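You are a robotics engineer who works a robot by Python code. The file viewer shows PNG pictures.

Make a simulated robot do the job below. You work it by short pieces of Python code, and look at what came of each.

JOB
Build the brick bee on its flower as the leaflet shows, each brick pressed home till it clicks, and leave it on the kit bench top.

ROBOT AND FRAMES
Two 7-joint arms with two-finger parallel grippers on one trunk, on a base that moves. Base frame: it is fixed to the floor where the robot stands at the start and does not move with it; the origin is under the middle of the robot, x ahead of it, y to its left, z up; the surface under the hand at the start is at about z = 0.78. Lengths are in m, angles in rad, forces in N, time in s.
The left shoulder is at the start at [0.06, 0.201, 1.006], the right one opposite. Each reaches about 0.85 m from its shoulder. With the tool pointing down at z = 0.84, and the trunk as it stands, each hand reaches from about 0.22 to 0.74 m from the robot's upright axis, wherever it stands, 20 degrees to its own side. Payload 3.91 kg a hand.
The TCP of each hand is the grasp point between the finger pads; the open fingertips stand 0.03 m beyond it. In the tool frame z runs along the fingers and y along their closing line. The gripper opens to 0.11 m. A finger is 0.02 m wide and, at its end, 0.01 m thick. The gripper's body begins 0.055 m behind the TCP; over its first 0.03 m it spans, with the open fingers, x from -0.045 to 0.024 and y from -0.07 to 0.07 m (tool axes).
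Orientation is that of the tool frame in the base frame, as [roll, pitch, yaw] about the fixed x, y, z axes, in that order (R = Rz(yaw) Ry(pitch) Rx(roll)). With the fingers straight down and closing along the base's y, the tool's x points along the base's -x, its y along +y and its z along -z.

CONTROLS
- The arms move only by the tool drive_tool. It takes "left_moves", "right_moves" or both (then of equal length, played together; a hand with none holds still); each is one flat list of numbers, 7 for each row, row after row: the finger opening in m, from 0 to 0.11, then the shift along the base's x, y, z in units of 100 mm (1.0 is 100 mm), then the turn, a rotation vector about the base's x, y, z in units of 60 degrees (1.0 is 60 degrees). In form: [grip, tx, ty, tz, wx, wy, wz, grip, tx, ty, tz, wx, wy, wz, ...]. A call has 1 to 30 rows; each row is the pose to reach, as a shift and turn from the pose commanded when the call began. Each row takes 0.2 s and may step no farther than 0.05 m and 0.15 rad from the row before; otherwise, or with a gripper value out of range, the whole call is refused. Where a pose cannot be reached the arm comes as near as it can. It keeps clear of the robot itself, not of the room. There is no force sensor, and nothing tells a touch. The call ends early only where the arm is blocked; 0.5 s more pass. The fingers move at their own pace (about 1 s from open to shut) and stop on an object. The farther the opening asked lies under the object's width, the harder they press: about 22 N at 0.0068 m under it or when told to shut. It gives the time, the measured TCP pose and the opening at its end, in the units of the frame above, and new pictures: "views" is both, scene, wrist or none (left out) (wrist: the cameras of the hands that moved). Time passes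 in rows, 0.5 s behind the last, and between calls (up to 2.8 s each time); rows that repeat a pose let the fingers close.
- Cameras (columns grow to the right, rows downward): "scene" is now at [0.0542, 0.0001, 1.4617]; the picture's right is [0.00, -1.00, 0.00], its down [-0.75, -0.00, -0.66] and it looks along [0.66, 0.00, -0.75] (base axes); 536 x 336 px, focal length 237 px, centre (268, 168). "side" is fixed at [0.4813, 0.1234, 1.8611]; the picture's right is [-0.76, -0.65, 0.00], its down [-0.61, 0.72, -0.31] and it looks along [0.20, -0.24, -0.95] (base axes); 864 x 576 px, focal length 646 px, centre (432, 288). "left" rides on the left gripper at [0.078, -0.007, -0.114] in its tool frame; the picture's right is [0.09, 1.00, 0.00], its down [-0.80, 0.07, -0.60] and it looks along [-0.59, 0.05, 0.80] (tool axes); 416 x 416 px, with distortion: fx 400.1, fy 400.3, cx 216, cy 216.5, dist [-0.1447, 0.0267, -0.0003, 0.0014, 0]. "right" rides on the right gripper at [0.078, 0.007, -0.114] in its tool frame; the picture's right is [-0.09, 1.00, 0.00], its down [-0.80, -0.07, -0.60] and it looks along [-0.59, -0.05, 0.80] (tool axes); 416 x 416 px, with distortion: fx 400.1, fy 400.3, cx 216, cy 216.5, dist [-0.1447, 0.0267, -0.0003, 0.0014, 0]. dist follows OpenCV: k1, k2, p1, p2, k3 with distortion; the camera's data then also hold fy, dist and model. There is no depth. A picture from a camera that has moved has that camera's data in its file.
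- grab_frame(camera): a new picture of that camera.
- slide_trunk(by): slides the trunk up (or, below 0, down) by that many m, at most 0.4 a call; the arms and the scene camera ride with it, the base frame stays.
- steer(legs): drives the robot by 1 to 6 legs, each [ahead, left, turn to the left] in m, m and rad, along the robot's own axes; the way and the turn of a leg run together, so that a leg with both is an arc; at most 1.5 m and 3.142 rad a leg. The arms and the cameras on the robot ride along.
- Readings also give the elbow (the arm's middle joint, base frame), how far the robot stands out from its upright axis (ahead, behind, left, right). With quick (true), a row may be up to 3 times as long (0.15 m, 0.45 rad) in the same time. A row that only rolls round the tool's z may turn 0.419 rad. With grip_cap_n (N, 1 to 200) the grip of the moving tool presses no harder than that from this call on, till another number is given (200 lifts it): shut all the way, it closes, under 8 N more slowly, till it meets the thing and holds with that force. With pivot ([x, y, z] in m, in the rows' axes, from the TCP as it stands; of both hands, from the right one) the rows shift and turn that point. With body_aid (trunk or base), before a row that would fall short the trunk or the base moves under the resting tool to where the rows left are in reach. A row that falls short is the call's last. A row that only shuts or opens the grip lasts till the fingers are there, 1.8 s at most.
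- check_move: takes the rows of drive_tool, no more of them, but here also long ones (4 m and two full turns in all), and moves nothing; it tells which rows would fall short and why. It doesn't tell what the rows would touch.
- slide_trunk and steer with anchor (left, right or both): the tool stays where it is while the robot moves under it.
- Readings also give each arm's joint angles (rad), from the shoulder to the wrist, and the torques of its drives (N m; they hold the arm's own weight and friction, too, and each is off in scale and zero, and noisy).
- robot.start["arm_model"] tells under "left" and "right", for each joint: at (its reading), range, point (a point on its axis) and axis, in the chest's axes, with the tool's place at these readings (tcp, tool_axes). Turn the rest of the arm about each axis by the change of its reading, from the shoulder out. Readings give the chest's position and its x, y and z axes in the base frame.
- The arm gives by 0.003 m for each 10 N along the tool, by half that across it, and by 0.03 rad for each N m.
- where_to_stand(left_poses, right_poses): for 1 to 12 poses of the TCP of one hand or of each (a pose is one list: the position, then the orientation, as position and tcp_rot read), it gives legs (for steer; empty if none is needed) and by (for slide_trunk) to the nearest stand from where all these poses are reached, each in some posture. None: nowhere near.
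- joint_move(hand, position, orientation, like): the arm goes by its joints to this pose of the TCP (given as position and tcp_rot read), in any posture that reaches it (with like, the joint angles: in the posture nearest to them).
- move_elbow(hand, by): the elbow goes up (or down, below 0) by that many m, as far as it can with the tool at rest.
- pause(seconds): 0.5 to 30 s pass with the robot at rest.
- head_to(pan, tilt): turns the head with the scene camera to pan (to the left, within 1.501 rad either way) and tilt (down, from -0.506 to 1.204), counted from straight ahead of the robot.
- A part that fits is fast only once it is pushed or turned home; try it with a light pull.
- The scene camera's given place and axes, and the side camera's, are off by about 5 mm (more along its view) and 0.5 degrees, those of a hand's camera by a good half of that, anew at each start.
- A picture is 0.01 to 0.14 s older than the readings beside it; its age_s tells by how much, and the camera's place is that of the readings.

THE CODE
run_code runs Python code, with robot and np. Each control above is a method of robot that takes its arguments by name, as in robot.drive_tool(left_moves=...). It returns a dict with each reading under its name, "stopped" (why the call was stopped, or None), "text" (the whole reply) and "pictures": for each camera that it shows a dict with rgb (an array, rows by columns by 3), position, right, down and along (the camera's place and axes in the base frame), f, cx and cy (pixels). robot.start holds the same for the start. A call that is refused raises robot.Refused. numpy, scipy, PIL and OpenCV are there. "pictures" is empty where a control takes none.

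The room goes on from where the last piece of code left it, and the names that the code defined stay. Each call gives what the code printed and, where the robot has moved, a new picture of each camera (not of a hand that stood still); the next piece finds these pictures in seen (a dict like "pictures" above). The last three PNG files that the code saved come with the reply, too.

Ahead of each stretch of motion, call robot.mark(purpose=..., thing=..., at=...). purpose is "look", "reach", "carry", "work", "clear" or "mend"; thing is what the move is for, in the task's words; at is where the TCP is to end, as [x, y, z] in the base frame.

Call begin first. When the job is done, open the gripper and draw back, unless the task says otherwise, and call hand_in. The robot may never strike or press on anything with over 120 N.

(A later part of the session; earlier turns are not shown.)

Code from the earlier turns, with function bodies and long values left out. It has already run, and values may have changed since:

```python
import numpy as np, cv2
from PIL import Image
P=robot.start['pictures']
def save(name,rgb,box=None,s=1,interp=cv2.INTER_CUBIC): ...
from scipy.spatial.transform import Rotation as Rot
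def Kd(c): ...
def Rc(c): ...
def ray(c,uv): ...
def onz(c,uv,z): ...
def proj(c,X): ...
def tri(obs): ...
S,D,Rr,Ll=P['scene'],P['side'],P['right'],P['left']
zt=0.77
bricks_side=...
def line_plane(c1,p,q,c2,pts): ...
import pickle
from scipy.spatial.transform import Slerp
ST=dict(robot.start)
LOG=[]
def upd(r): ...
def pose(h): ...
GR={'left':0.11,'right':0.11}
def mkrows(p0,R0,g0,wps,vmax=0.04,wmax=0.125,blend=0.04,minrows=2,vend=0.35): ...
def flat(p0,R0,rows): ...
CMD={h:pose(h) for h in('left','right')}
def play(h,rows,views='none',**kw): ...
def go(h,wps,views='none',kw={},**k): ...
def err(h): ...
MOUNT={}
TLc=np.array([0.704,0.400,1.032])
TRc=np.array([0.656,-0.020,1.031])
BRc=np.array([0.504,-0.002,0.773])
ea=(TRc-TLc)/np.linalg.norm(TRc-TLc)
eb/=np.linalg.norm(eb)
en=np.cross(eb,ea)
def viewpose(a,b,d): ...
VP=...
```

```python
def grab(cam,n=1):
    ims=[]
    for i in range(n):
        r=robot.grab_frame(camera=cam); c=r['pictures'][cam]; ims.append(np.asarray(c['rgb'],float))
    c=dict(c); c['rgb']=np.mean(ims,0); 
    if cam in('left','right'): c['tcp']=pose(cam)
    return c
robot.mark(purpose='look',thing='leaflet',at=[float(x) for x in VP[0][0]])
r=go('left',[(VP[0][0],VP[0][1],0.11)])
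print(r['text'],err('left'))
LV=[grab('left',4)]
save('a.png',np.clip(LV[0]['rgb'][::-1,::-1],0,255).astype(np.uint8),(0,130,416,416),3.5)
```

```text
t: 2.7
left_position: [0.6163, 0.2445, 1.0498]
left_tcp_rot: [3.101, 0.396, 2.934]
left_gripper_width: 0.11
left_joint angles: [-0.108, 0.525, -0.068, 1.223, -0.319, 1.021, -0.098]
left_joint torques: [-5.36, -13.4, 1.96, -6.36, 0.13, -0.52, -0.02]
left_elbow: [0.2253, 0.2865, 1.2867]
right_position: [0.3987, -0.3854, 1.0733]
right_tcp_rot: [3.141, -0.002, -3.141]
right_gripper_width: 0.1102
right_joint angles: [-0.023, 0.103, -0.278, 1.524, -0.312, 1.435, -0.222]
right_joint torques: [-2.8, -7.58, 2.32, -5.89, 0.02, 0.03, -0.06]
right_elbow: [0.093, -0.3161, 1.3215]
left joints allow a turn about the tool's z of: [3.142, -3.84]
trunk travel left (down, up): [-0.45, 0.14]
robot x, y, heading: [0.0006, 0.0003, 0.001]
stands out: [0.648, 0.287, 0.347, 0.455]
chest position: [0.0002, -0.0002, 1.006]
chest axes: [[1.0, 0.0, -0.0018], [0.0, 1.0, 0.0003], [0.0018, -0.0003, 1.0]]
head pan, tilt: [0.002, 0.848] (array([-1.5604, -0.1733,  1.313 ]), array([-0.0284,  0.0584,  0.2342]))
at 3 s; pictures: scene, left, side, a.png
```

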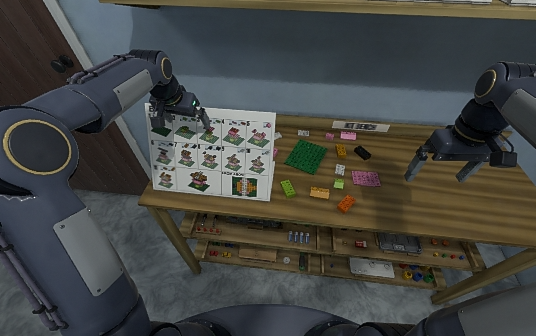

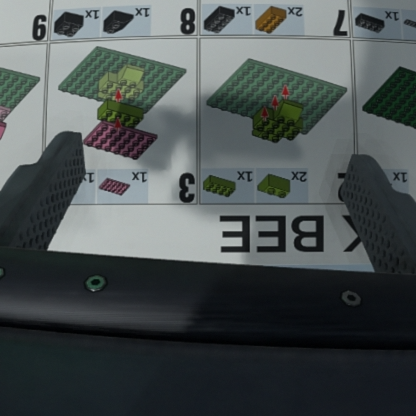

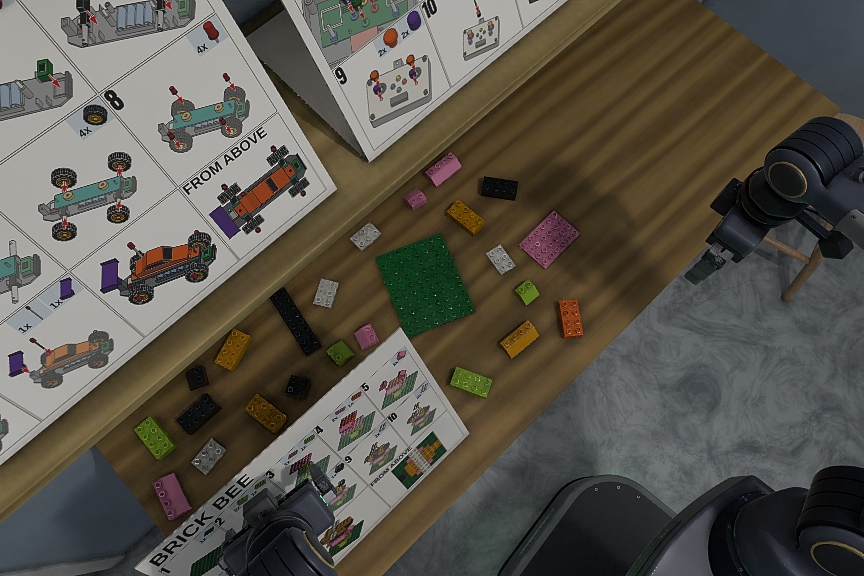

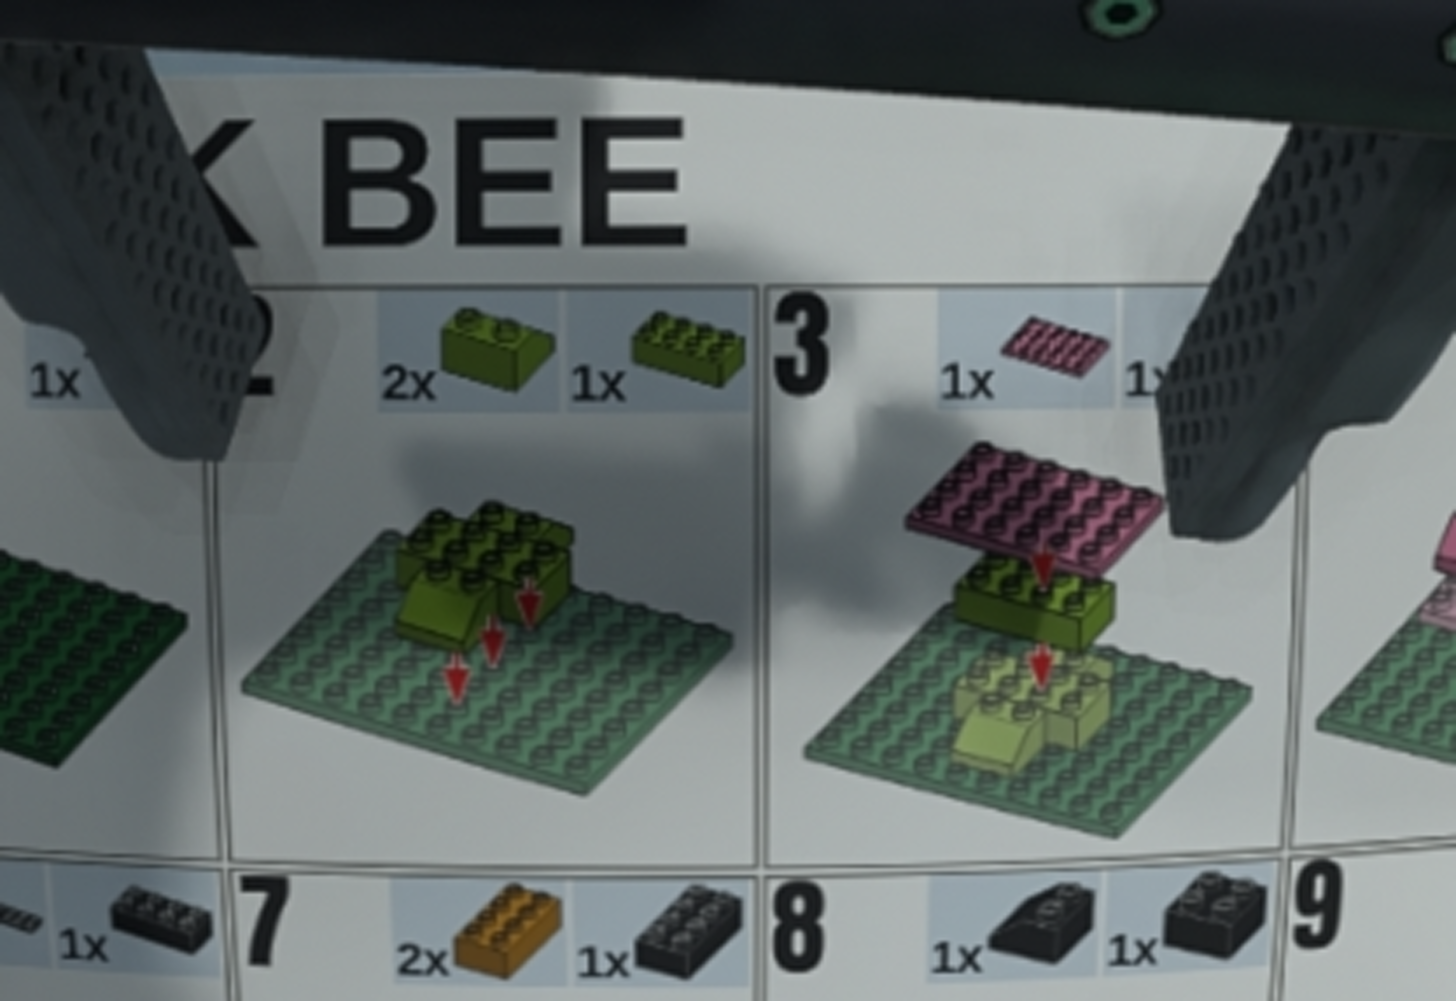

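```python
for i,nm in zip((1,2,3),'abc'):
    robot.mark(purpose='look',thing='leaflet',at=[float(x) for x in VP[i][0]])
    r=go('left',[(VP[i][0],VP[i][1],0.11)]); print(err('left'))
    LV.append(grab('left',4))
    save(nm+'.png',np.clip(LV[-1]['rgb'][::-1,::-1],0,255).astype(np.uint8),(0,150,416,416),3.5)
```

```text
(array([-0.893 , -1.1085,  1.0915]), array([0.0352, 0.1034, 0.199 ]))
(array([-0.7728, -1.0202,  0.951 ]), array([0.0352, 0.1035, 0.2563]))
(array([-1.0712, -2.1695,  0.8332]), array([0.0471, 0.1595, 0.2563]))
at 8 s; pictures: scene, left, side, a.png, b.png, c.png
```

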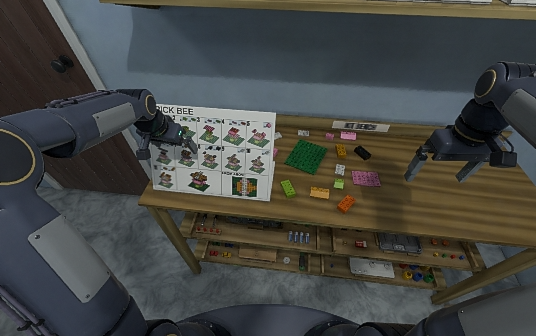

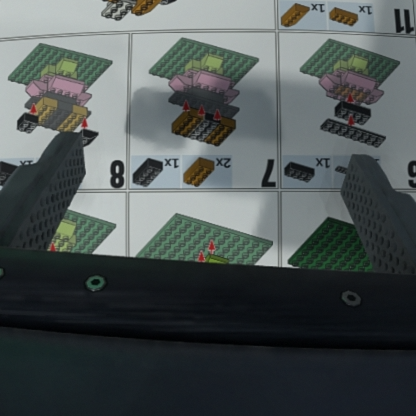

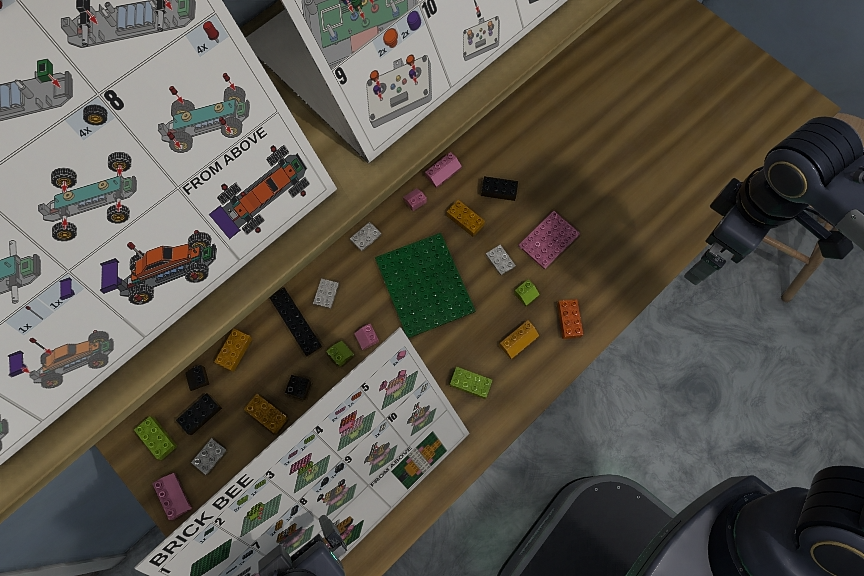

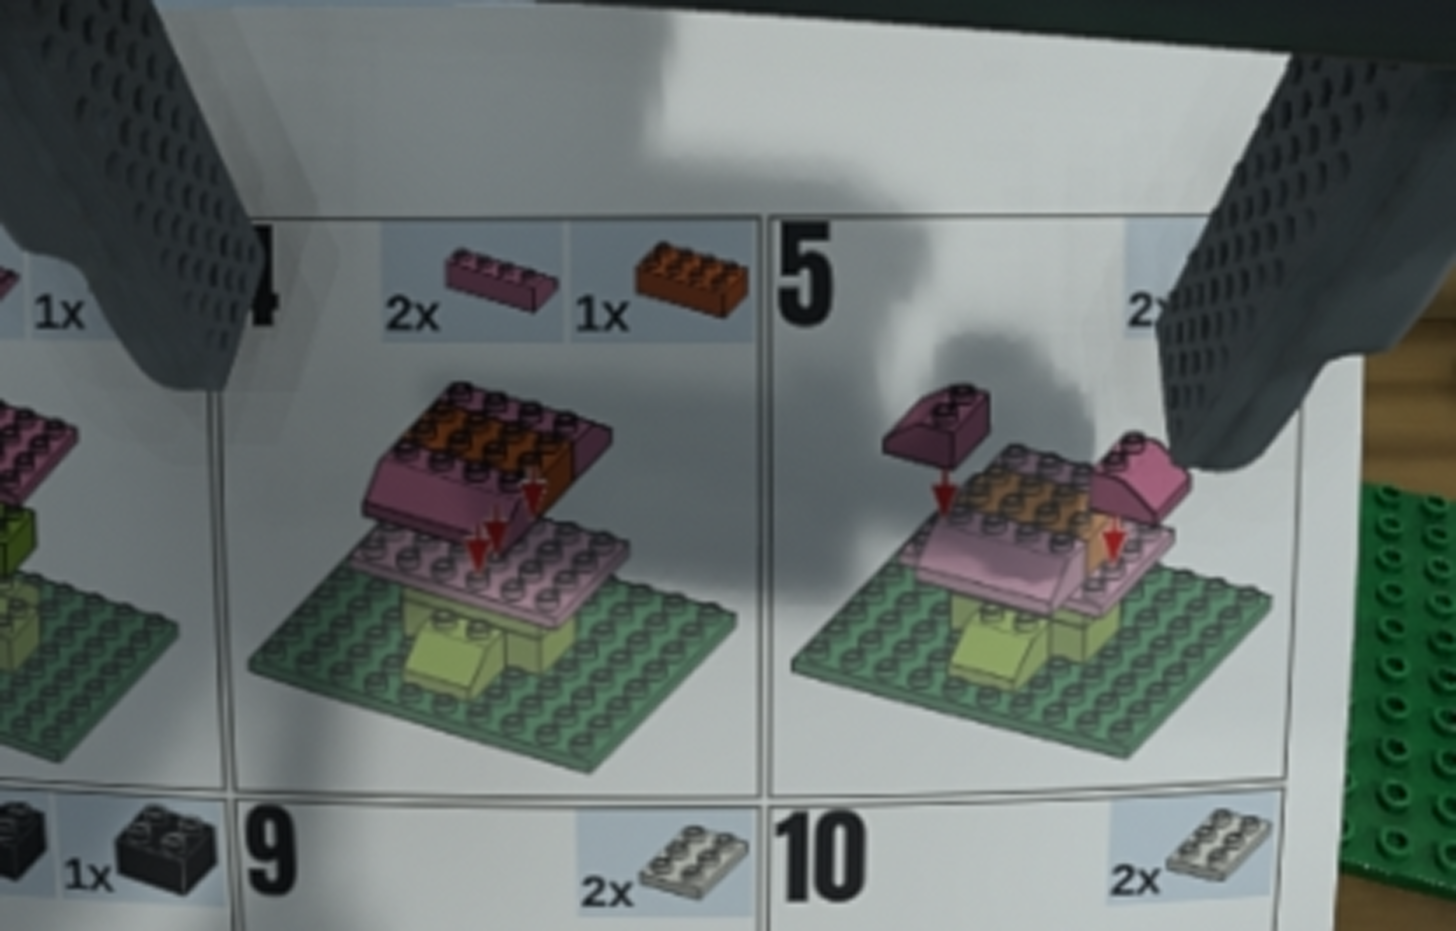

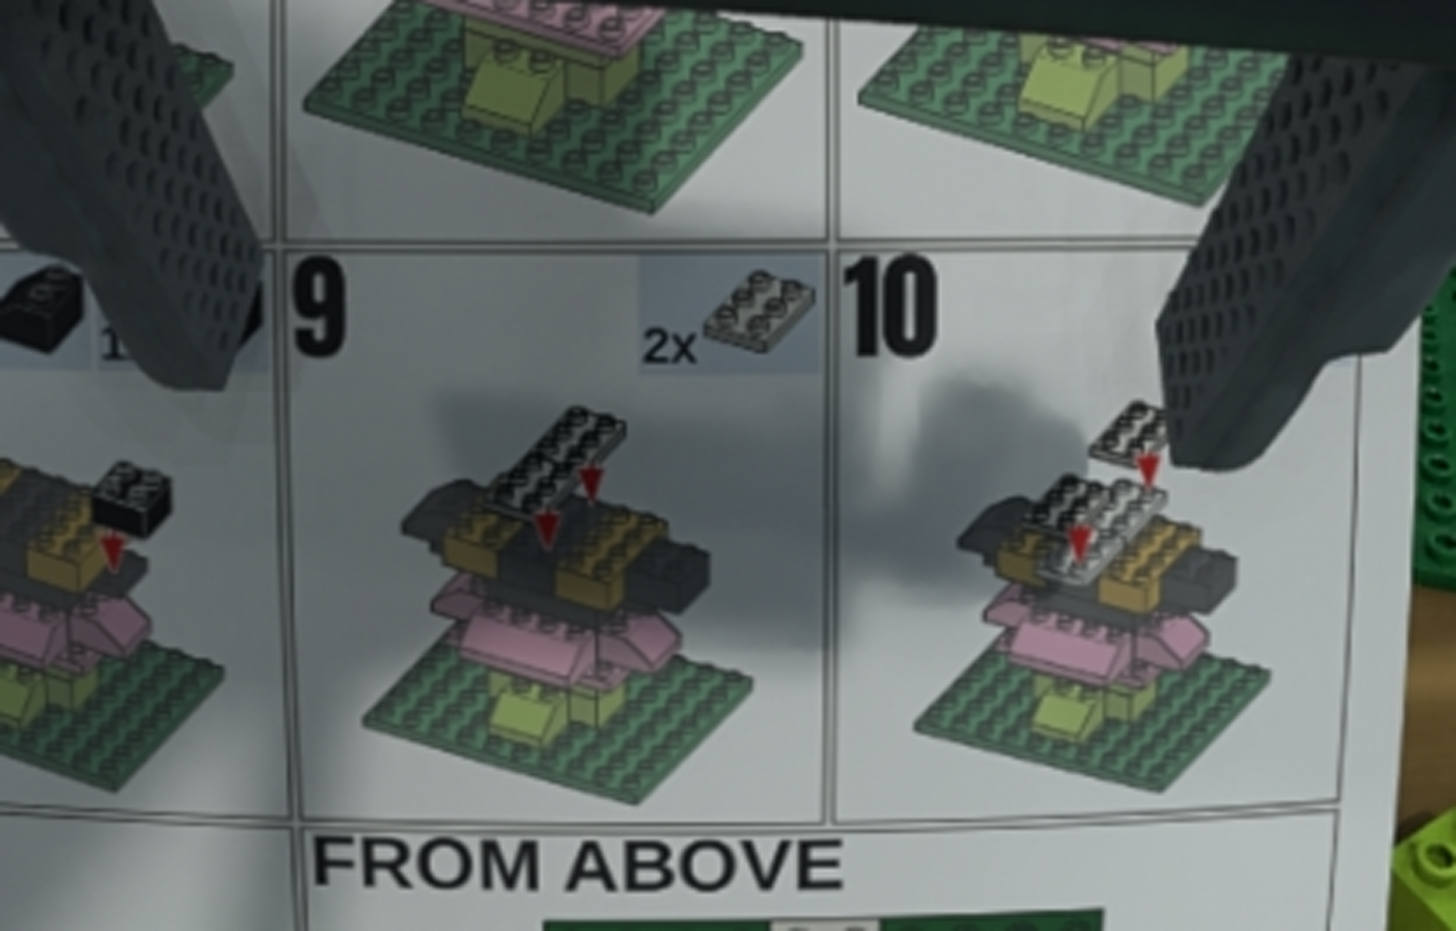

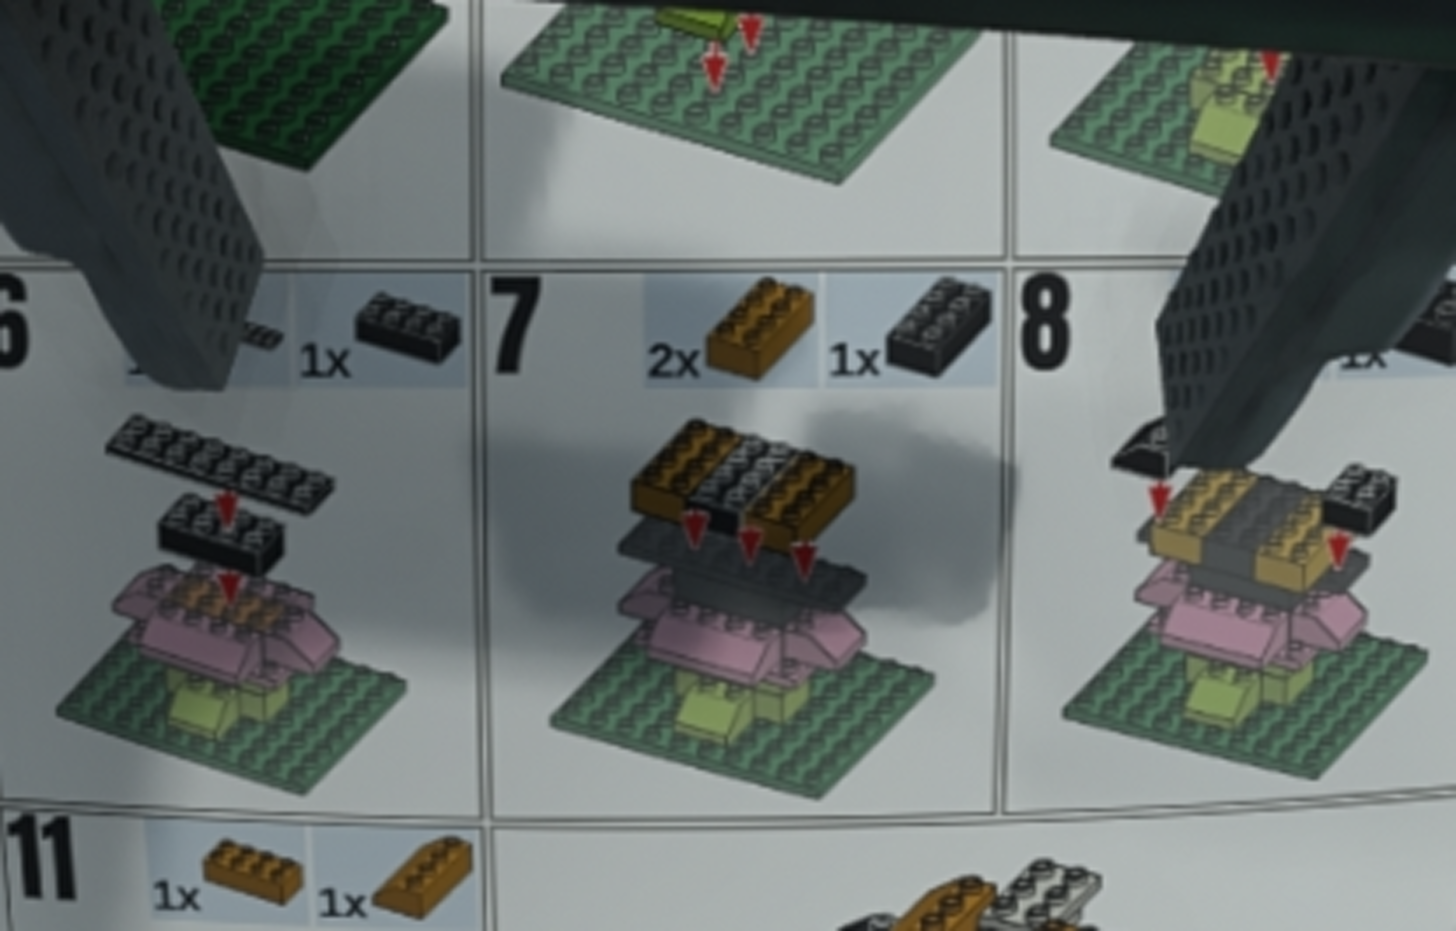

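```python
for i,nm in zip((4,5),'ab'):
    robot.mark(purpose='look',thing='leaflet',at=[float(x) for x in VP[i][0]])
    r=go('left',[(VP[i][0],VP[i][1],0.11)]); print(err('left'))
    LV.append(grab('left',4))
    save(nm+'.png',np.clip(LV[-1]['rgb'][::-1,::-1],0,255).astype(np.uint8),(0,150,416,416),3.5)
pickle.dump(LV,open('LV.pkl','wb'))
```

```text
(array([-1.4552,  1.1023,  0.2975]), array([0.0352, 0.1035, 0.2563]))
(array([-1.0782, -0.0241,  0.1824]), array([0.0471, 0.1595, 0.2563]))
at 12 s; pictures: scene, left, side, a.png, b.png
```

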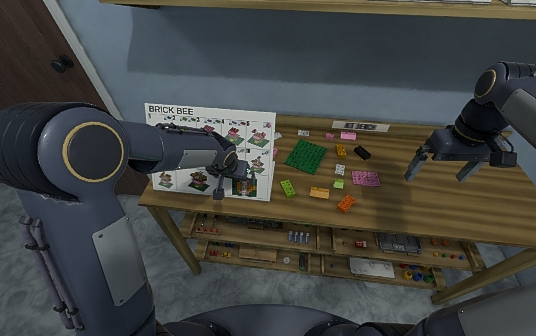

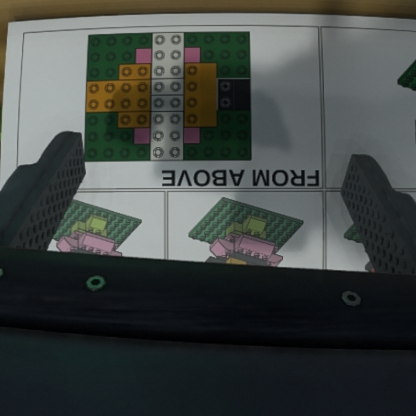

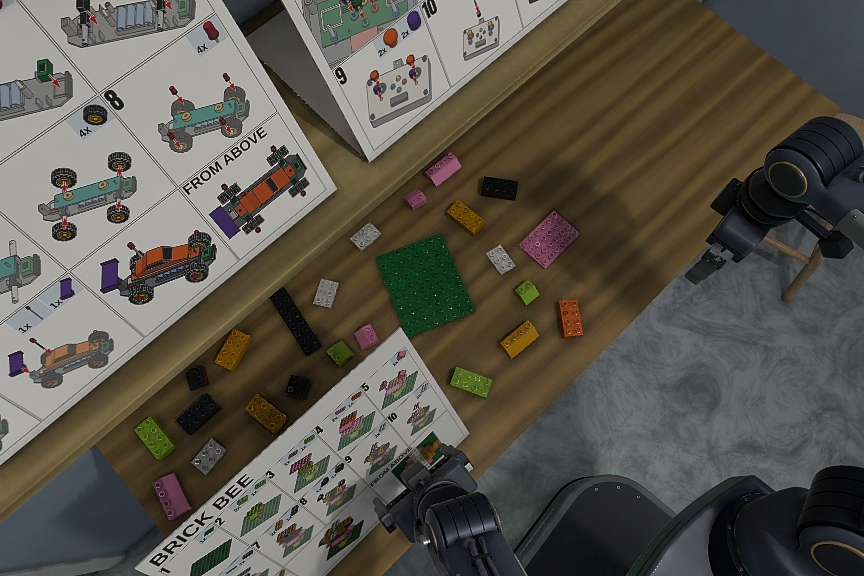

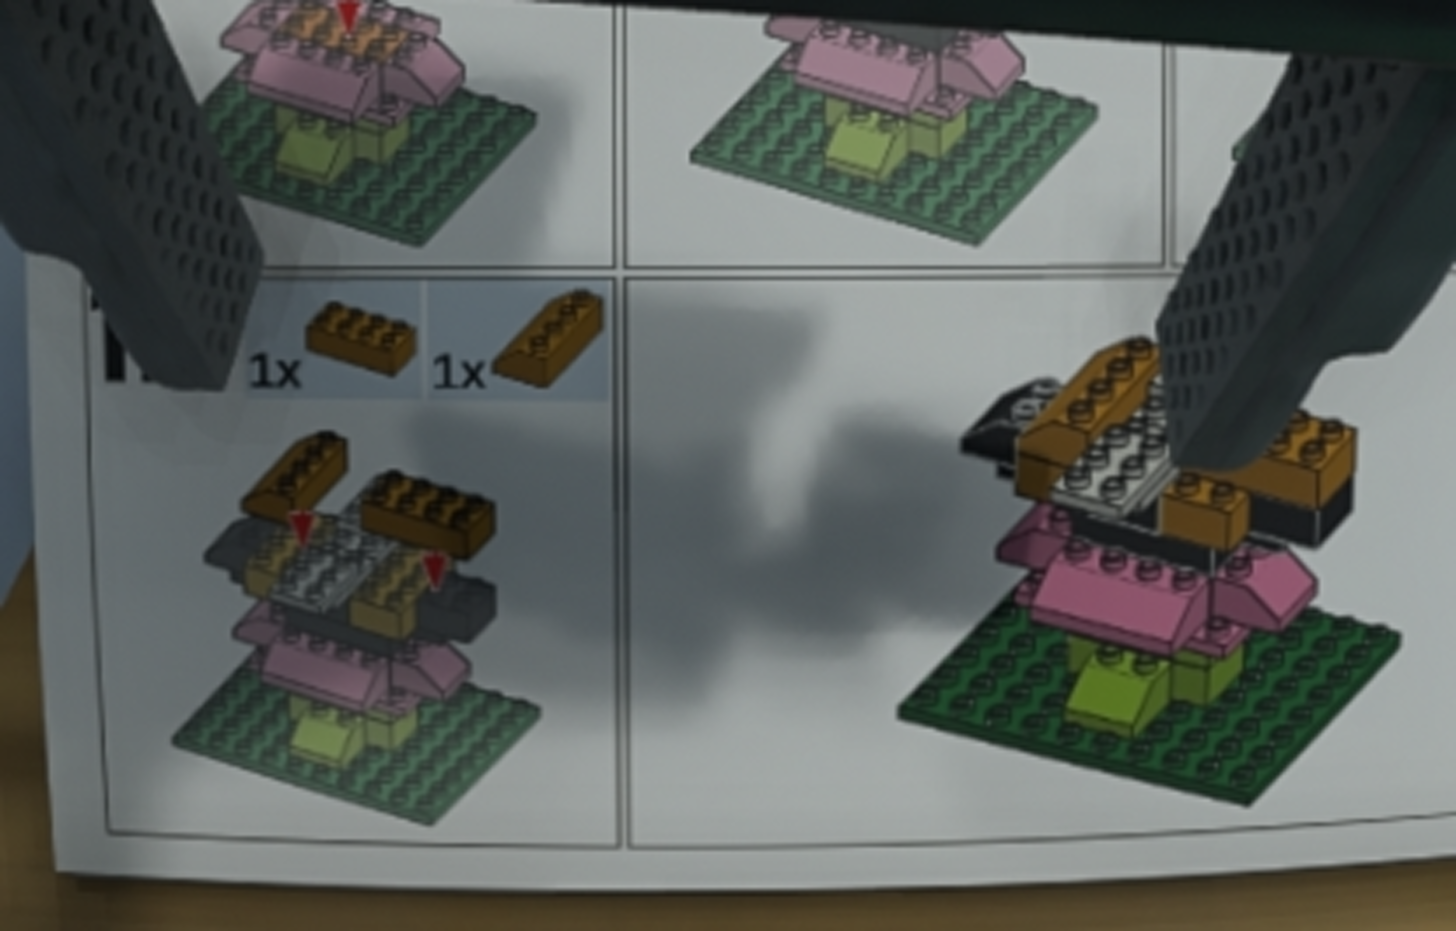

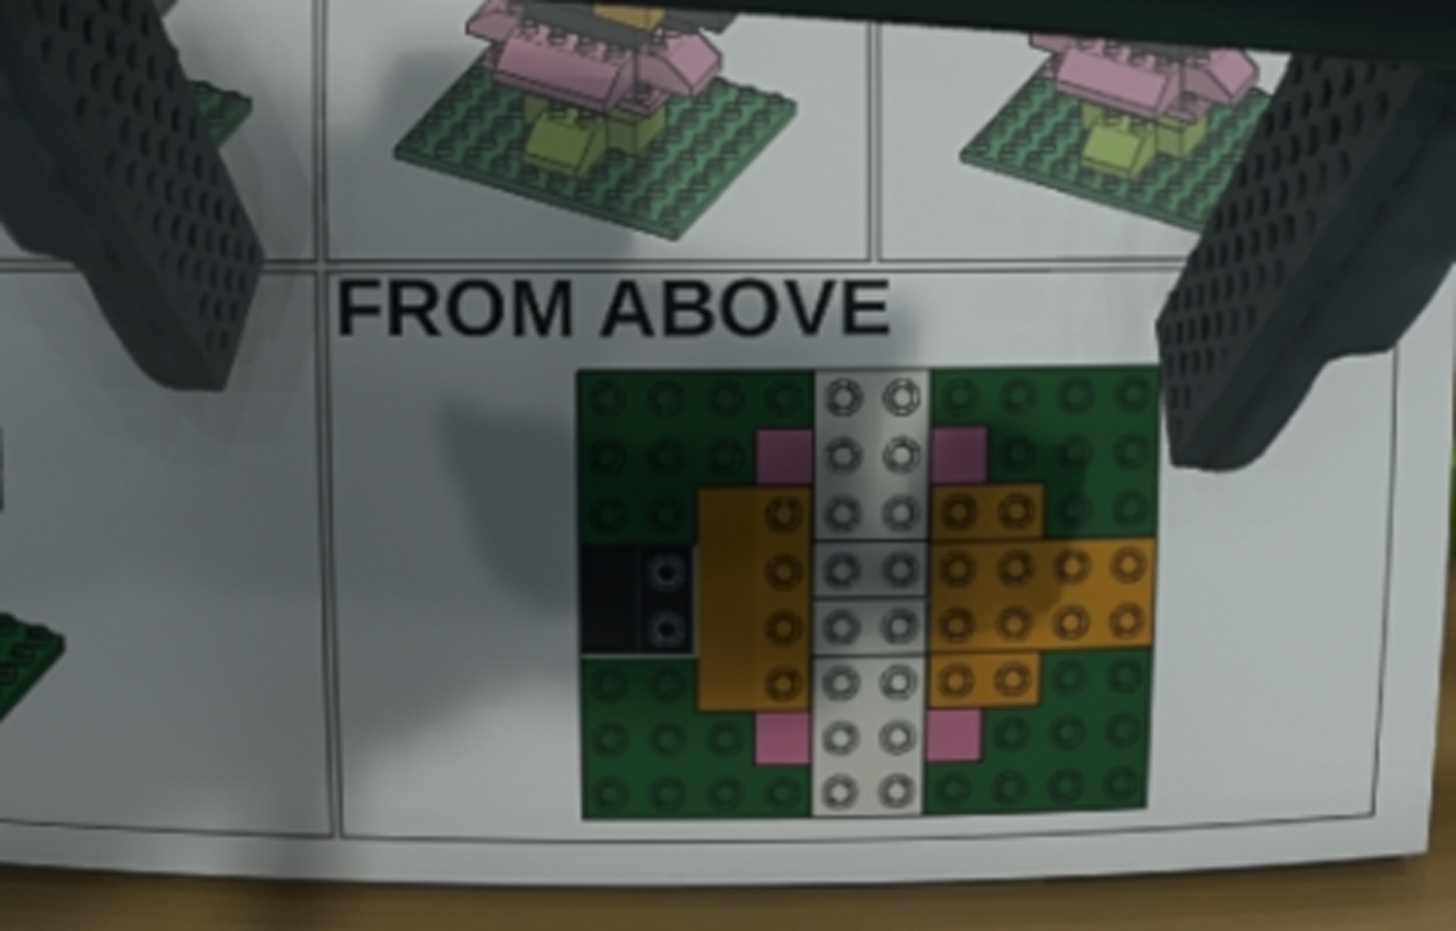

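```python
AM=robot.start['arm_model']
def hat(w): return np.array([[0,-w[2],w[1]],[w[2],0,-w[0]],[-w[1],w[0],0]])
_AX={h:np.array(AM[h]['axis'])/np.linalg.norm(AM[h]['axis'],axis=1,keepdims=True) for h in AM}
_PT={h:np.array(AM[h]['point']) for h in AM}; _Q0={h:np.array(AM[h]['at']) for h in AM}
_K={h:[hat(a) for a in _AX[h]] for h in AM}; _K2={h:[k@k for k in _K[h]] for h in AM}
QR={h:np.array(AM[h]['range']) for h in AM}
def chest():
    return np.array(ST['chest position']),np.array(ST['chest axes']).T
def fk(h,q,ch=None):
    t,R=chest() if ch is None else ch
    t=t.copy(); pts=[];axs=[];Ts=[]
    for i in range(7):
        p=_PT[h][i]; pts.append(R@p+t); axs.append(R@_AX[h][i])
        d=q[i]-_Q0[h][i]; Ri=np.eye(3)+np.sin(d)*_K[h][i]+(1-np.cos(d))*_K2[h][i]
        t=t+R@(p-Ri@p); R=R@Ri; Ts.append((R,t))
    return R@np.array(AM[h]['tcp'])+t,R@np.array(AM[h]['tool_axes']).T,np.array(pts),np.array(axs),Ts
for h in('left','right'):
    p,R,pts,axs,_=fk(h,ST[h+'_joint angles']); print(h,p-pose(h)[0],Rot.from_matrix(R@pose(h)[1].T).as_rotvec(),pts[3],ST[h+'_elbow'])
Sc=grab('scene',3); Dc=grab('side',3)
def capsules(h,q,ch=None):
    p,R,pts,axs,_=fk(h,q,ch)
    u=(pts[5]-pts[4]); u/=np.linalg.norm(u)
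    C={'upper':(pts[1],pts[3],0.06),'elbow':(pts[3]-axs[3]*0.025,pts[3]+axs[3]*0.025,0.062),
       'fore1':(pts[3],pts[4],0.052),'fore2':(pts[4],pts[5],0.045),'wrist':(pts[5]-axs[5]*0.015,pts[5]+axs[5]*0.015,0.048),
       'neck':(pts[5],p-R[:,2]*0.12,0.042)}
    return C,p,R
def drawcaps(img,c,h,s,off=(0,0)):
    C,p,R=capsules(h,ST[h+'_joint angles'])
    for k,(a,b,r) in C.items():
        pts=[]
        for x in (a,b):
            v=x-np.array(c['position']); d=np.linalg.norm(v); v/=d
            e1=np.cross(v,[0.3,0.5,0.1]); e1/=np.linalg.norm(e1); e2=np.cross(v,e1); th=np.linspace(0,2*np.pi,40)
            rr=r*np.sqrt(1-(r/d)**2)
            pts.append(proj(c,x-v*r*r/d+rr*(np.outer(np.cos(th),e1)+np.outer(np.sin(th),e2))))
        hull=cv2.convexHull(((np.vstack(pts)+0.5-off)*s).astype(np.int32)); cv2.polylines(img,[hull],True,(255,255,0),1)
    p,R=pose(h)
    for lo,hi in HAND:
        V=np.array([[x,y,z] for x in(lo[0],hi[0]) for y in(lo[1],hi[1]) for z in(lo[2],hi[2])])
        uv=((proj(c,V@R.T+p)+0.5-off)*s).astype(int)
        for i in range(8):
            for j in(1,2,4):
                if not i&j: cv2.line(img,tuple(uv[i]),tuple(uv[i|j]),(0,255,0),1)
HAND=[((-0.045,-0.07,-0.115),(0.03,0.07,-0.055)),((0.065,-0.025,-0.145),(0.11,0.025,-0.10)),((-0.01,0.055,-0.055),(0.01,0.065,0.03)),((-0.01,-0.065,-0.055),(0.01,-0.055,0.03))]
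def up(rgb,box,s,g=1.0):
    x0,y0,x1,y1=box; a=np.clip(255*(np.asarray(rgb,float)[y0:y1,x0:x1]/255)**g,0,255).astype(np.uint8)
    return np.ascontiguousarray(cv2.resize(a,None,fx=s,fy=s,interpolation=cv2.INTER_CUBIC))
def out(n,a): Image.fromarray(a).save(n)
a=up(Sc['rgb'],(0,50,536,336),2.7,0.7); drawcaps(a,Sc,'left',2.7,(0,50)); drawcaps(a,Sc,'right',2.7,(0,50)); out('a.png',a)
a=up(Dc['rgb'],(340,90,864,576),2.6,0.7); drawcaps(a,Dc,'left',2.6,(340,90)); drawcaps(a,Dc,'right',2.6,(340,90)); out('b.png',a)
```

```text
left [-0.0027 -0.0004  0.0016] [-0.0005 -0.0014 -0.0003] [0.2206 0.2112 1.3031] [0.2212, 0.21, 1.3046]
right [-0.0028  0.0003  0.0011] [ 0.0012 -0.002  -0.0016] [ 0.0938 -0.3172  1.3221] [0.093, -0.3161, 1.3215]
at 12 s; pictures: a.png, b.png
```

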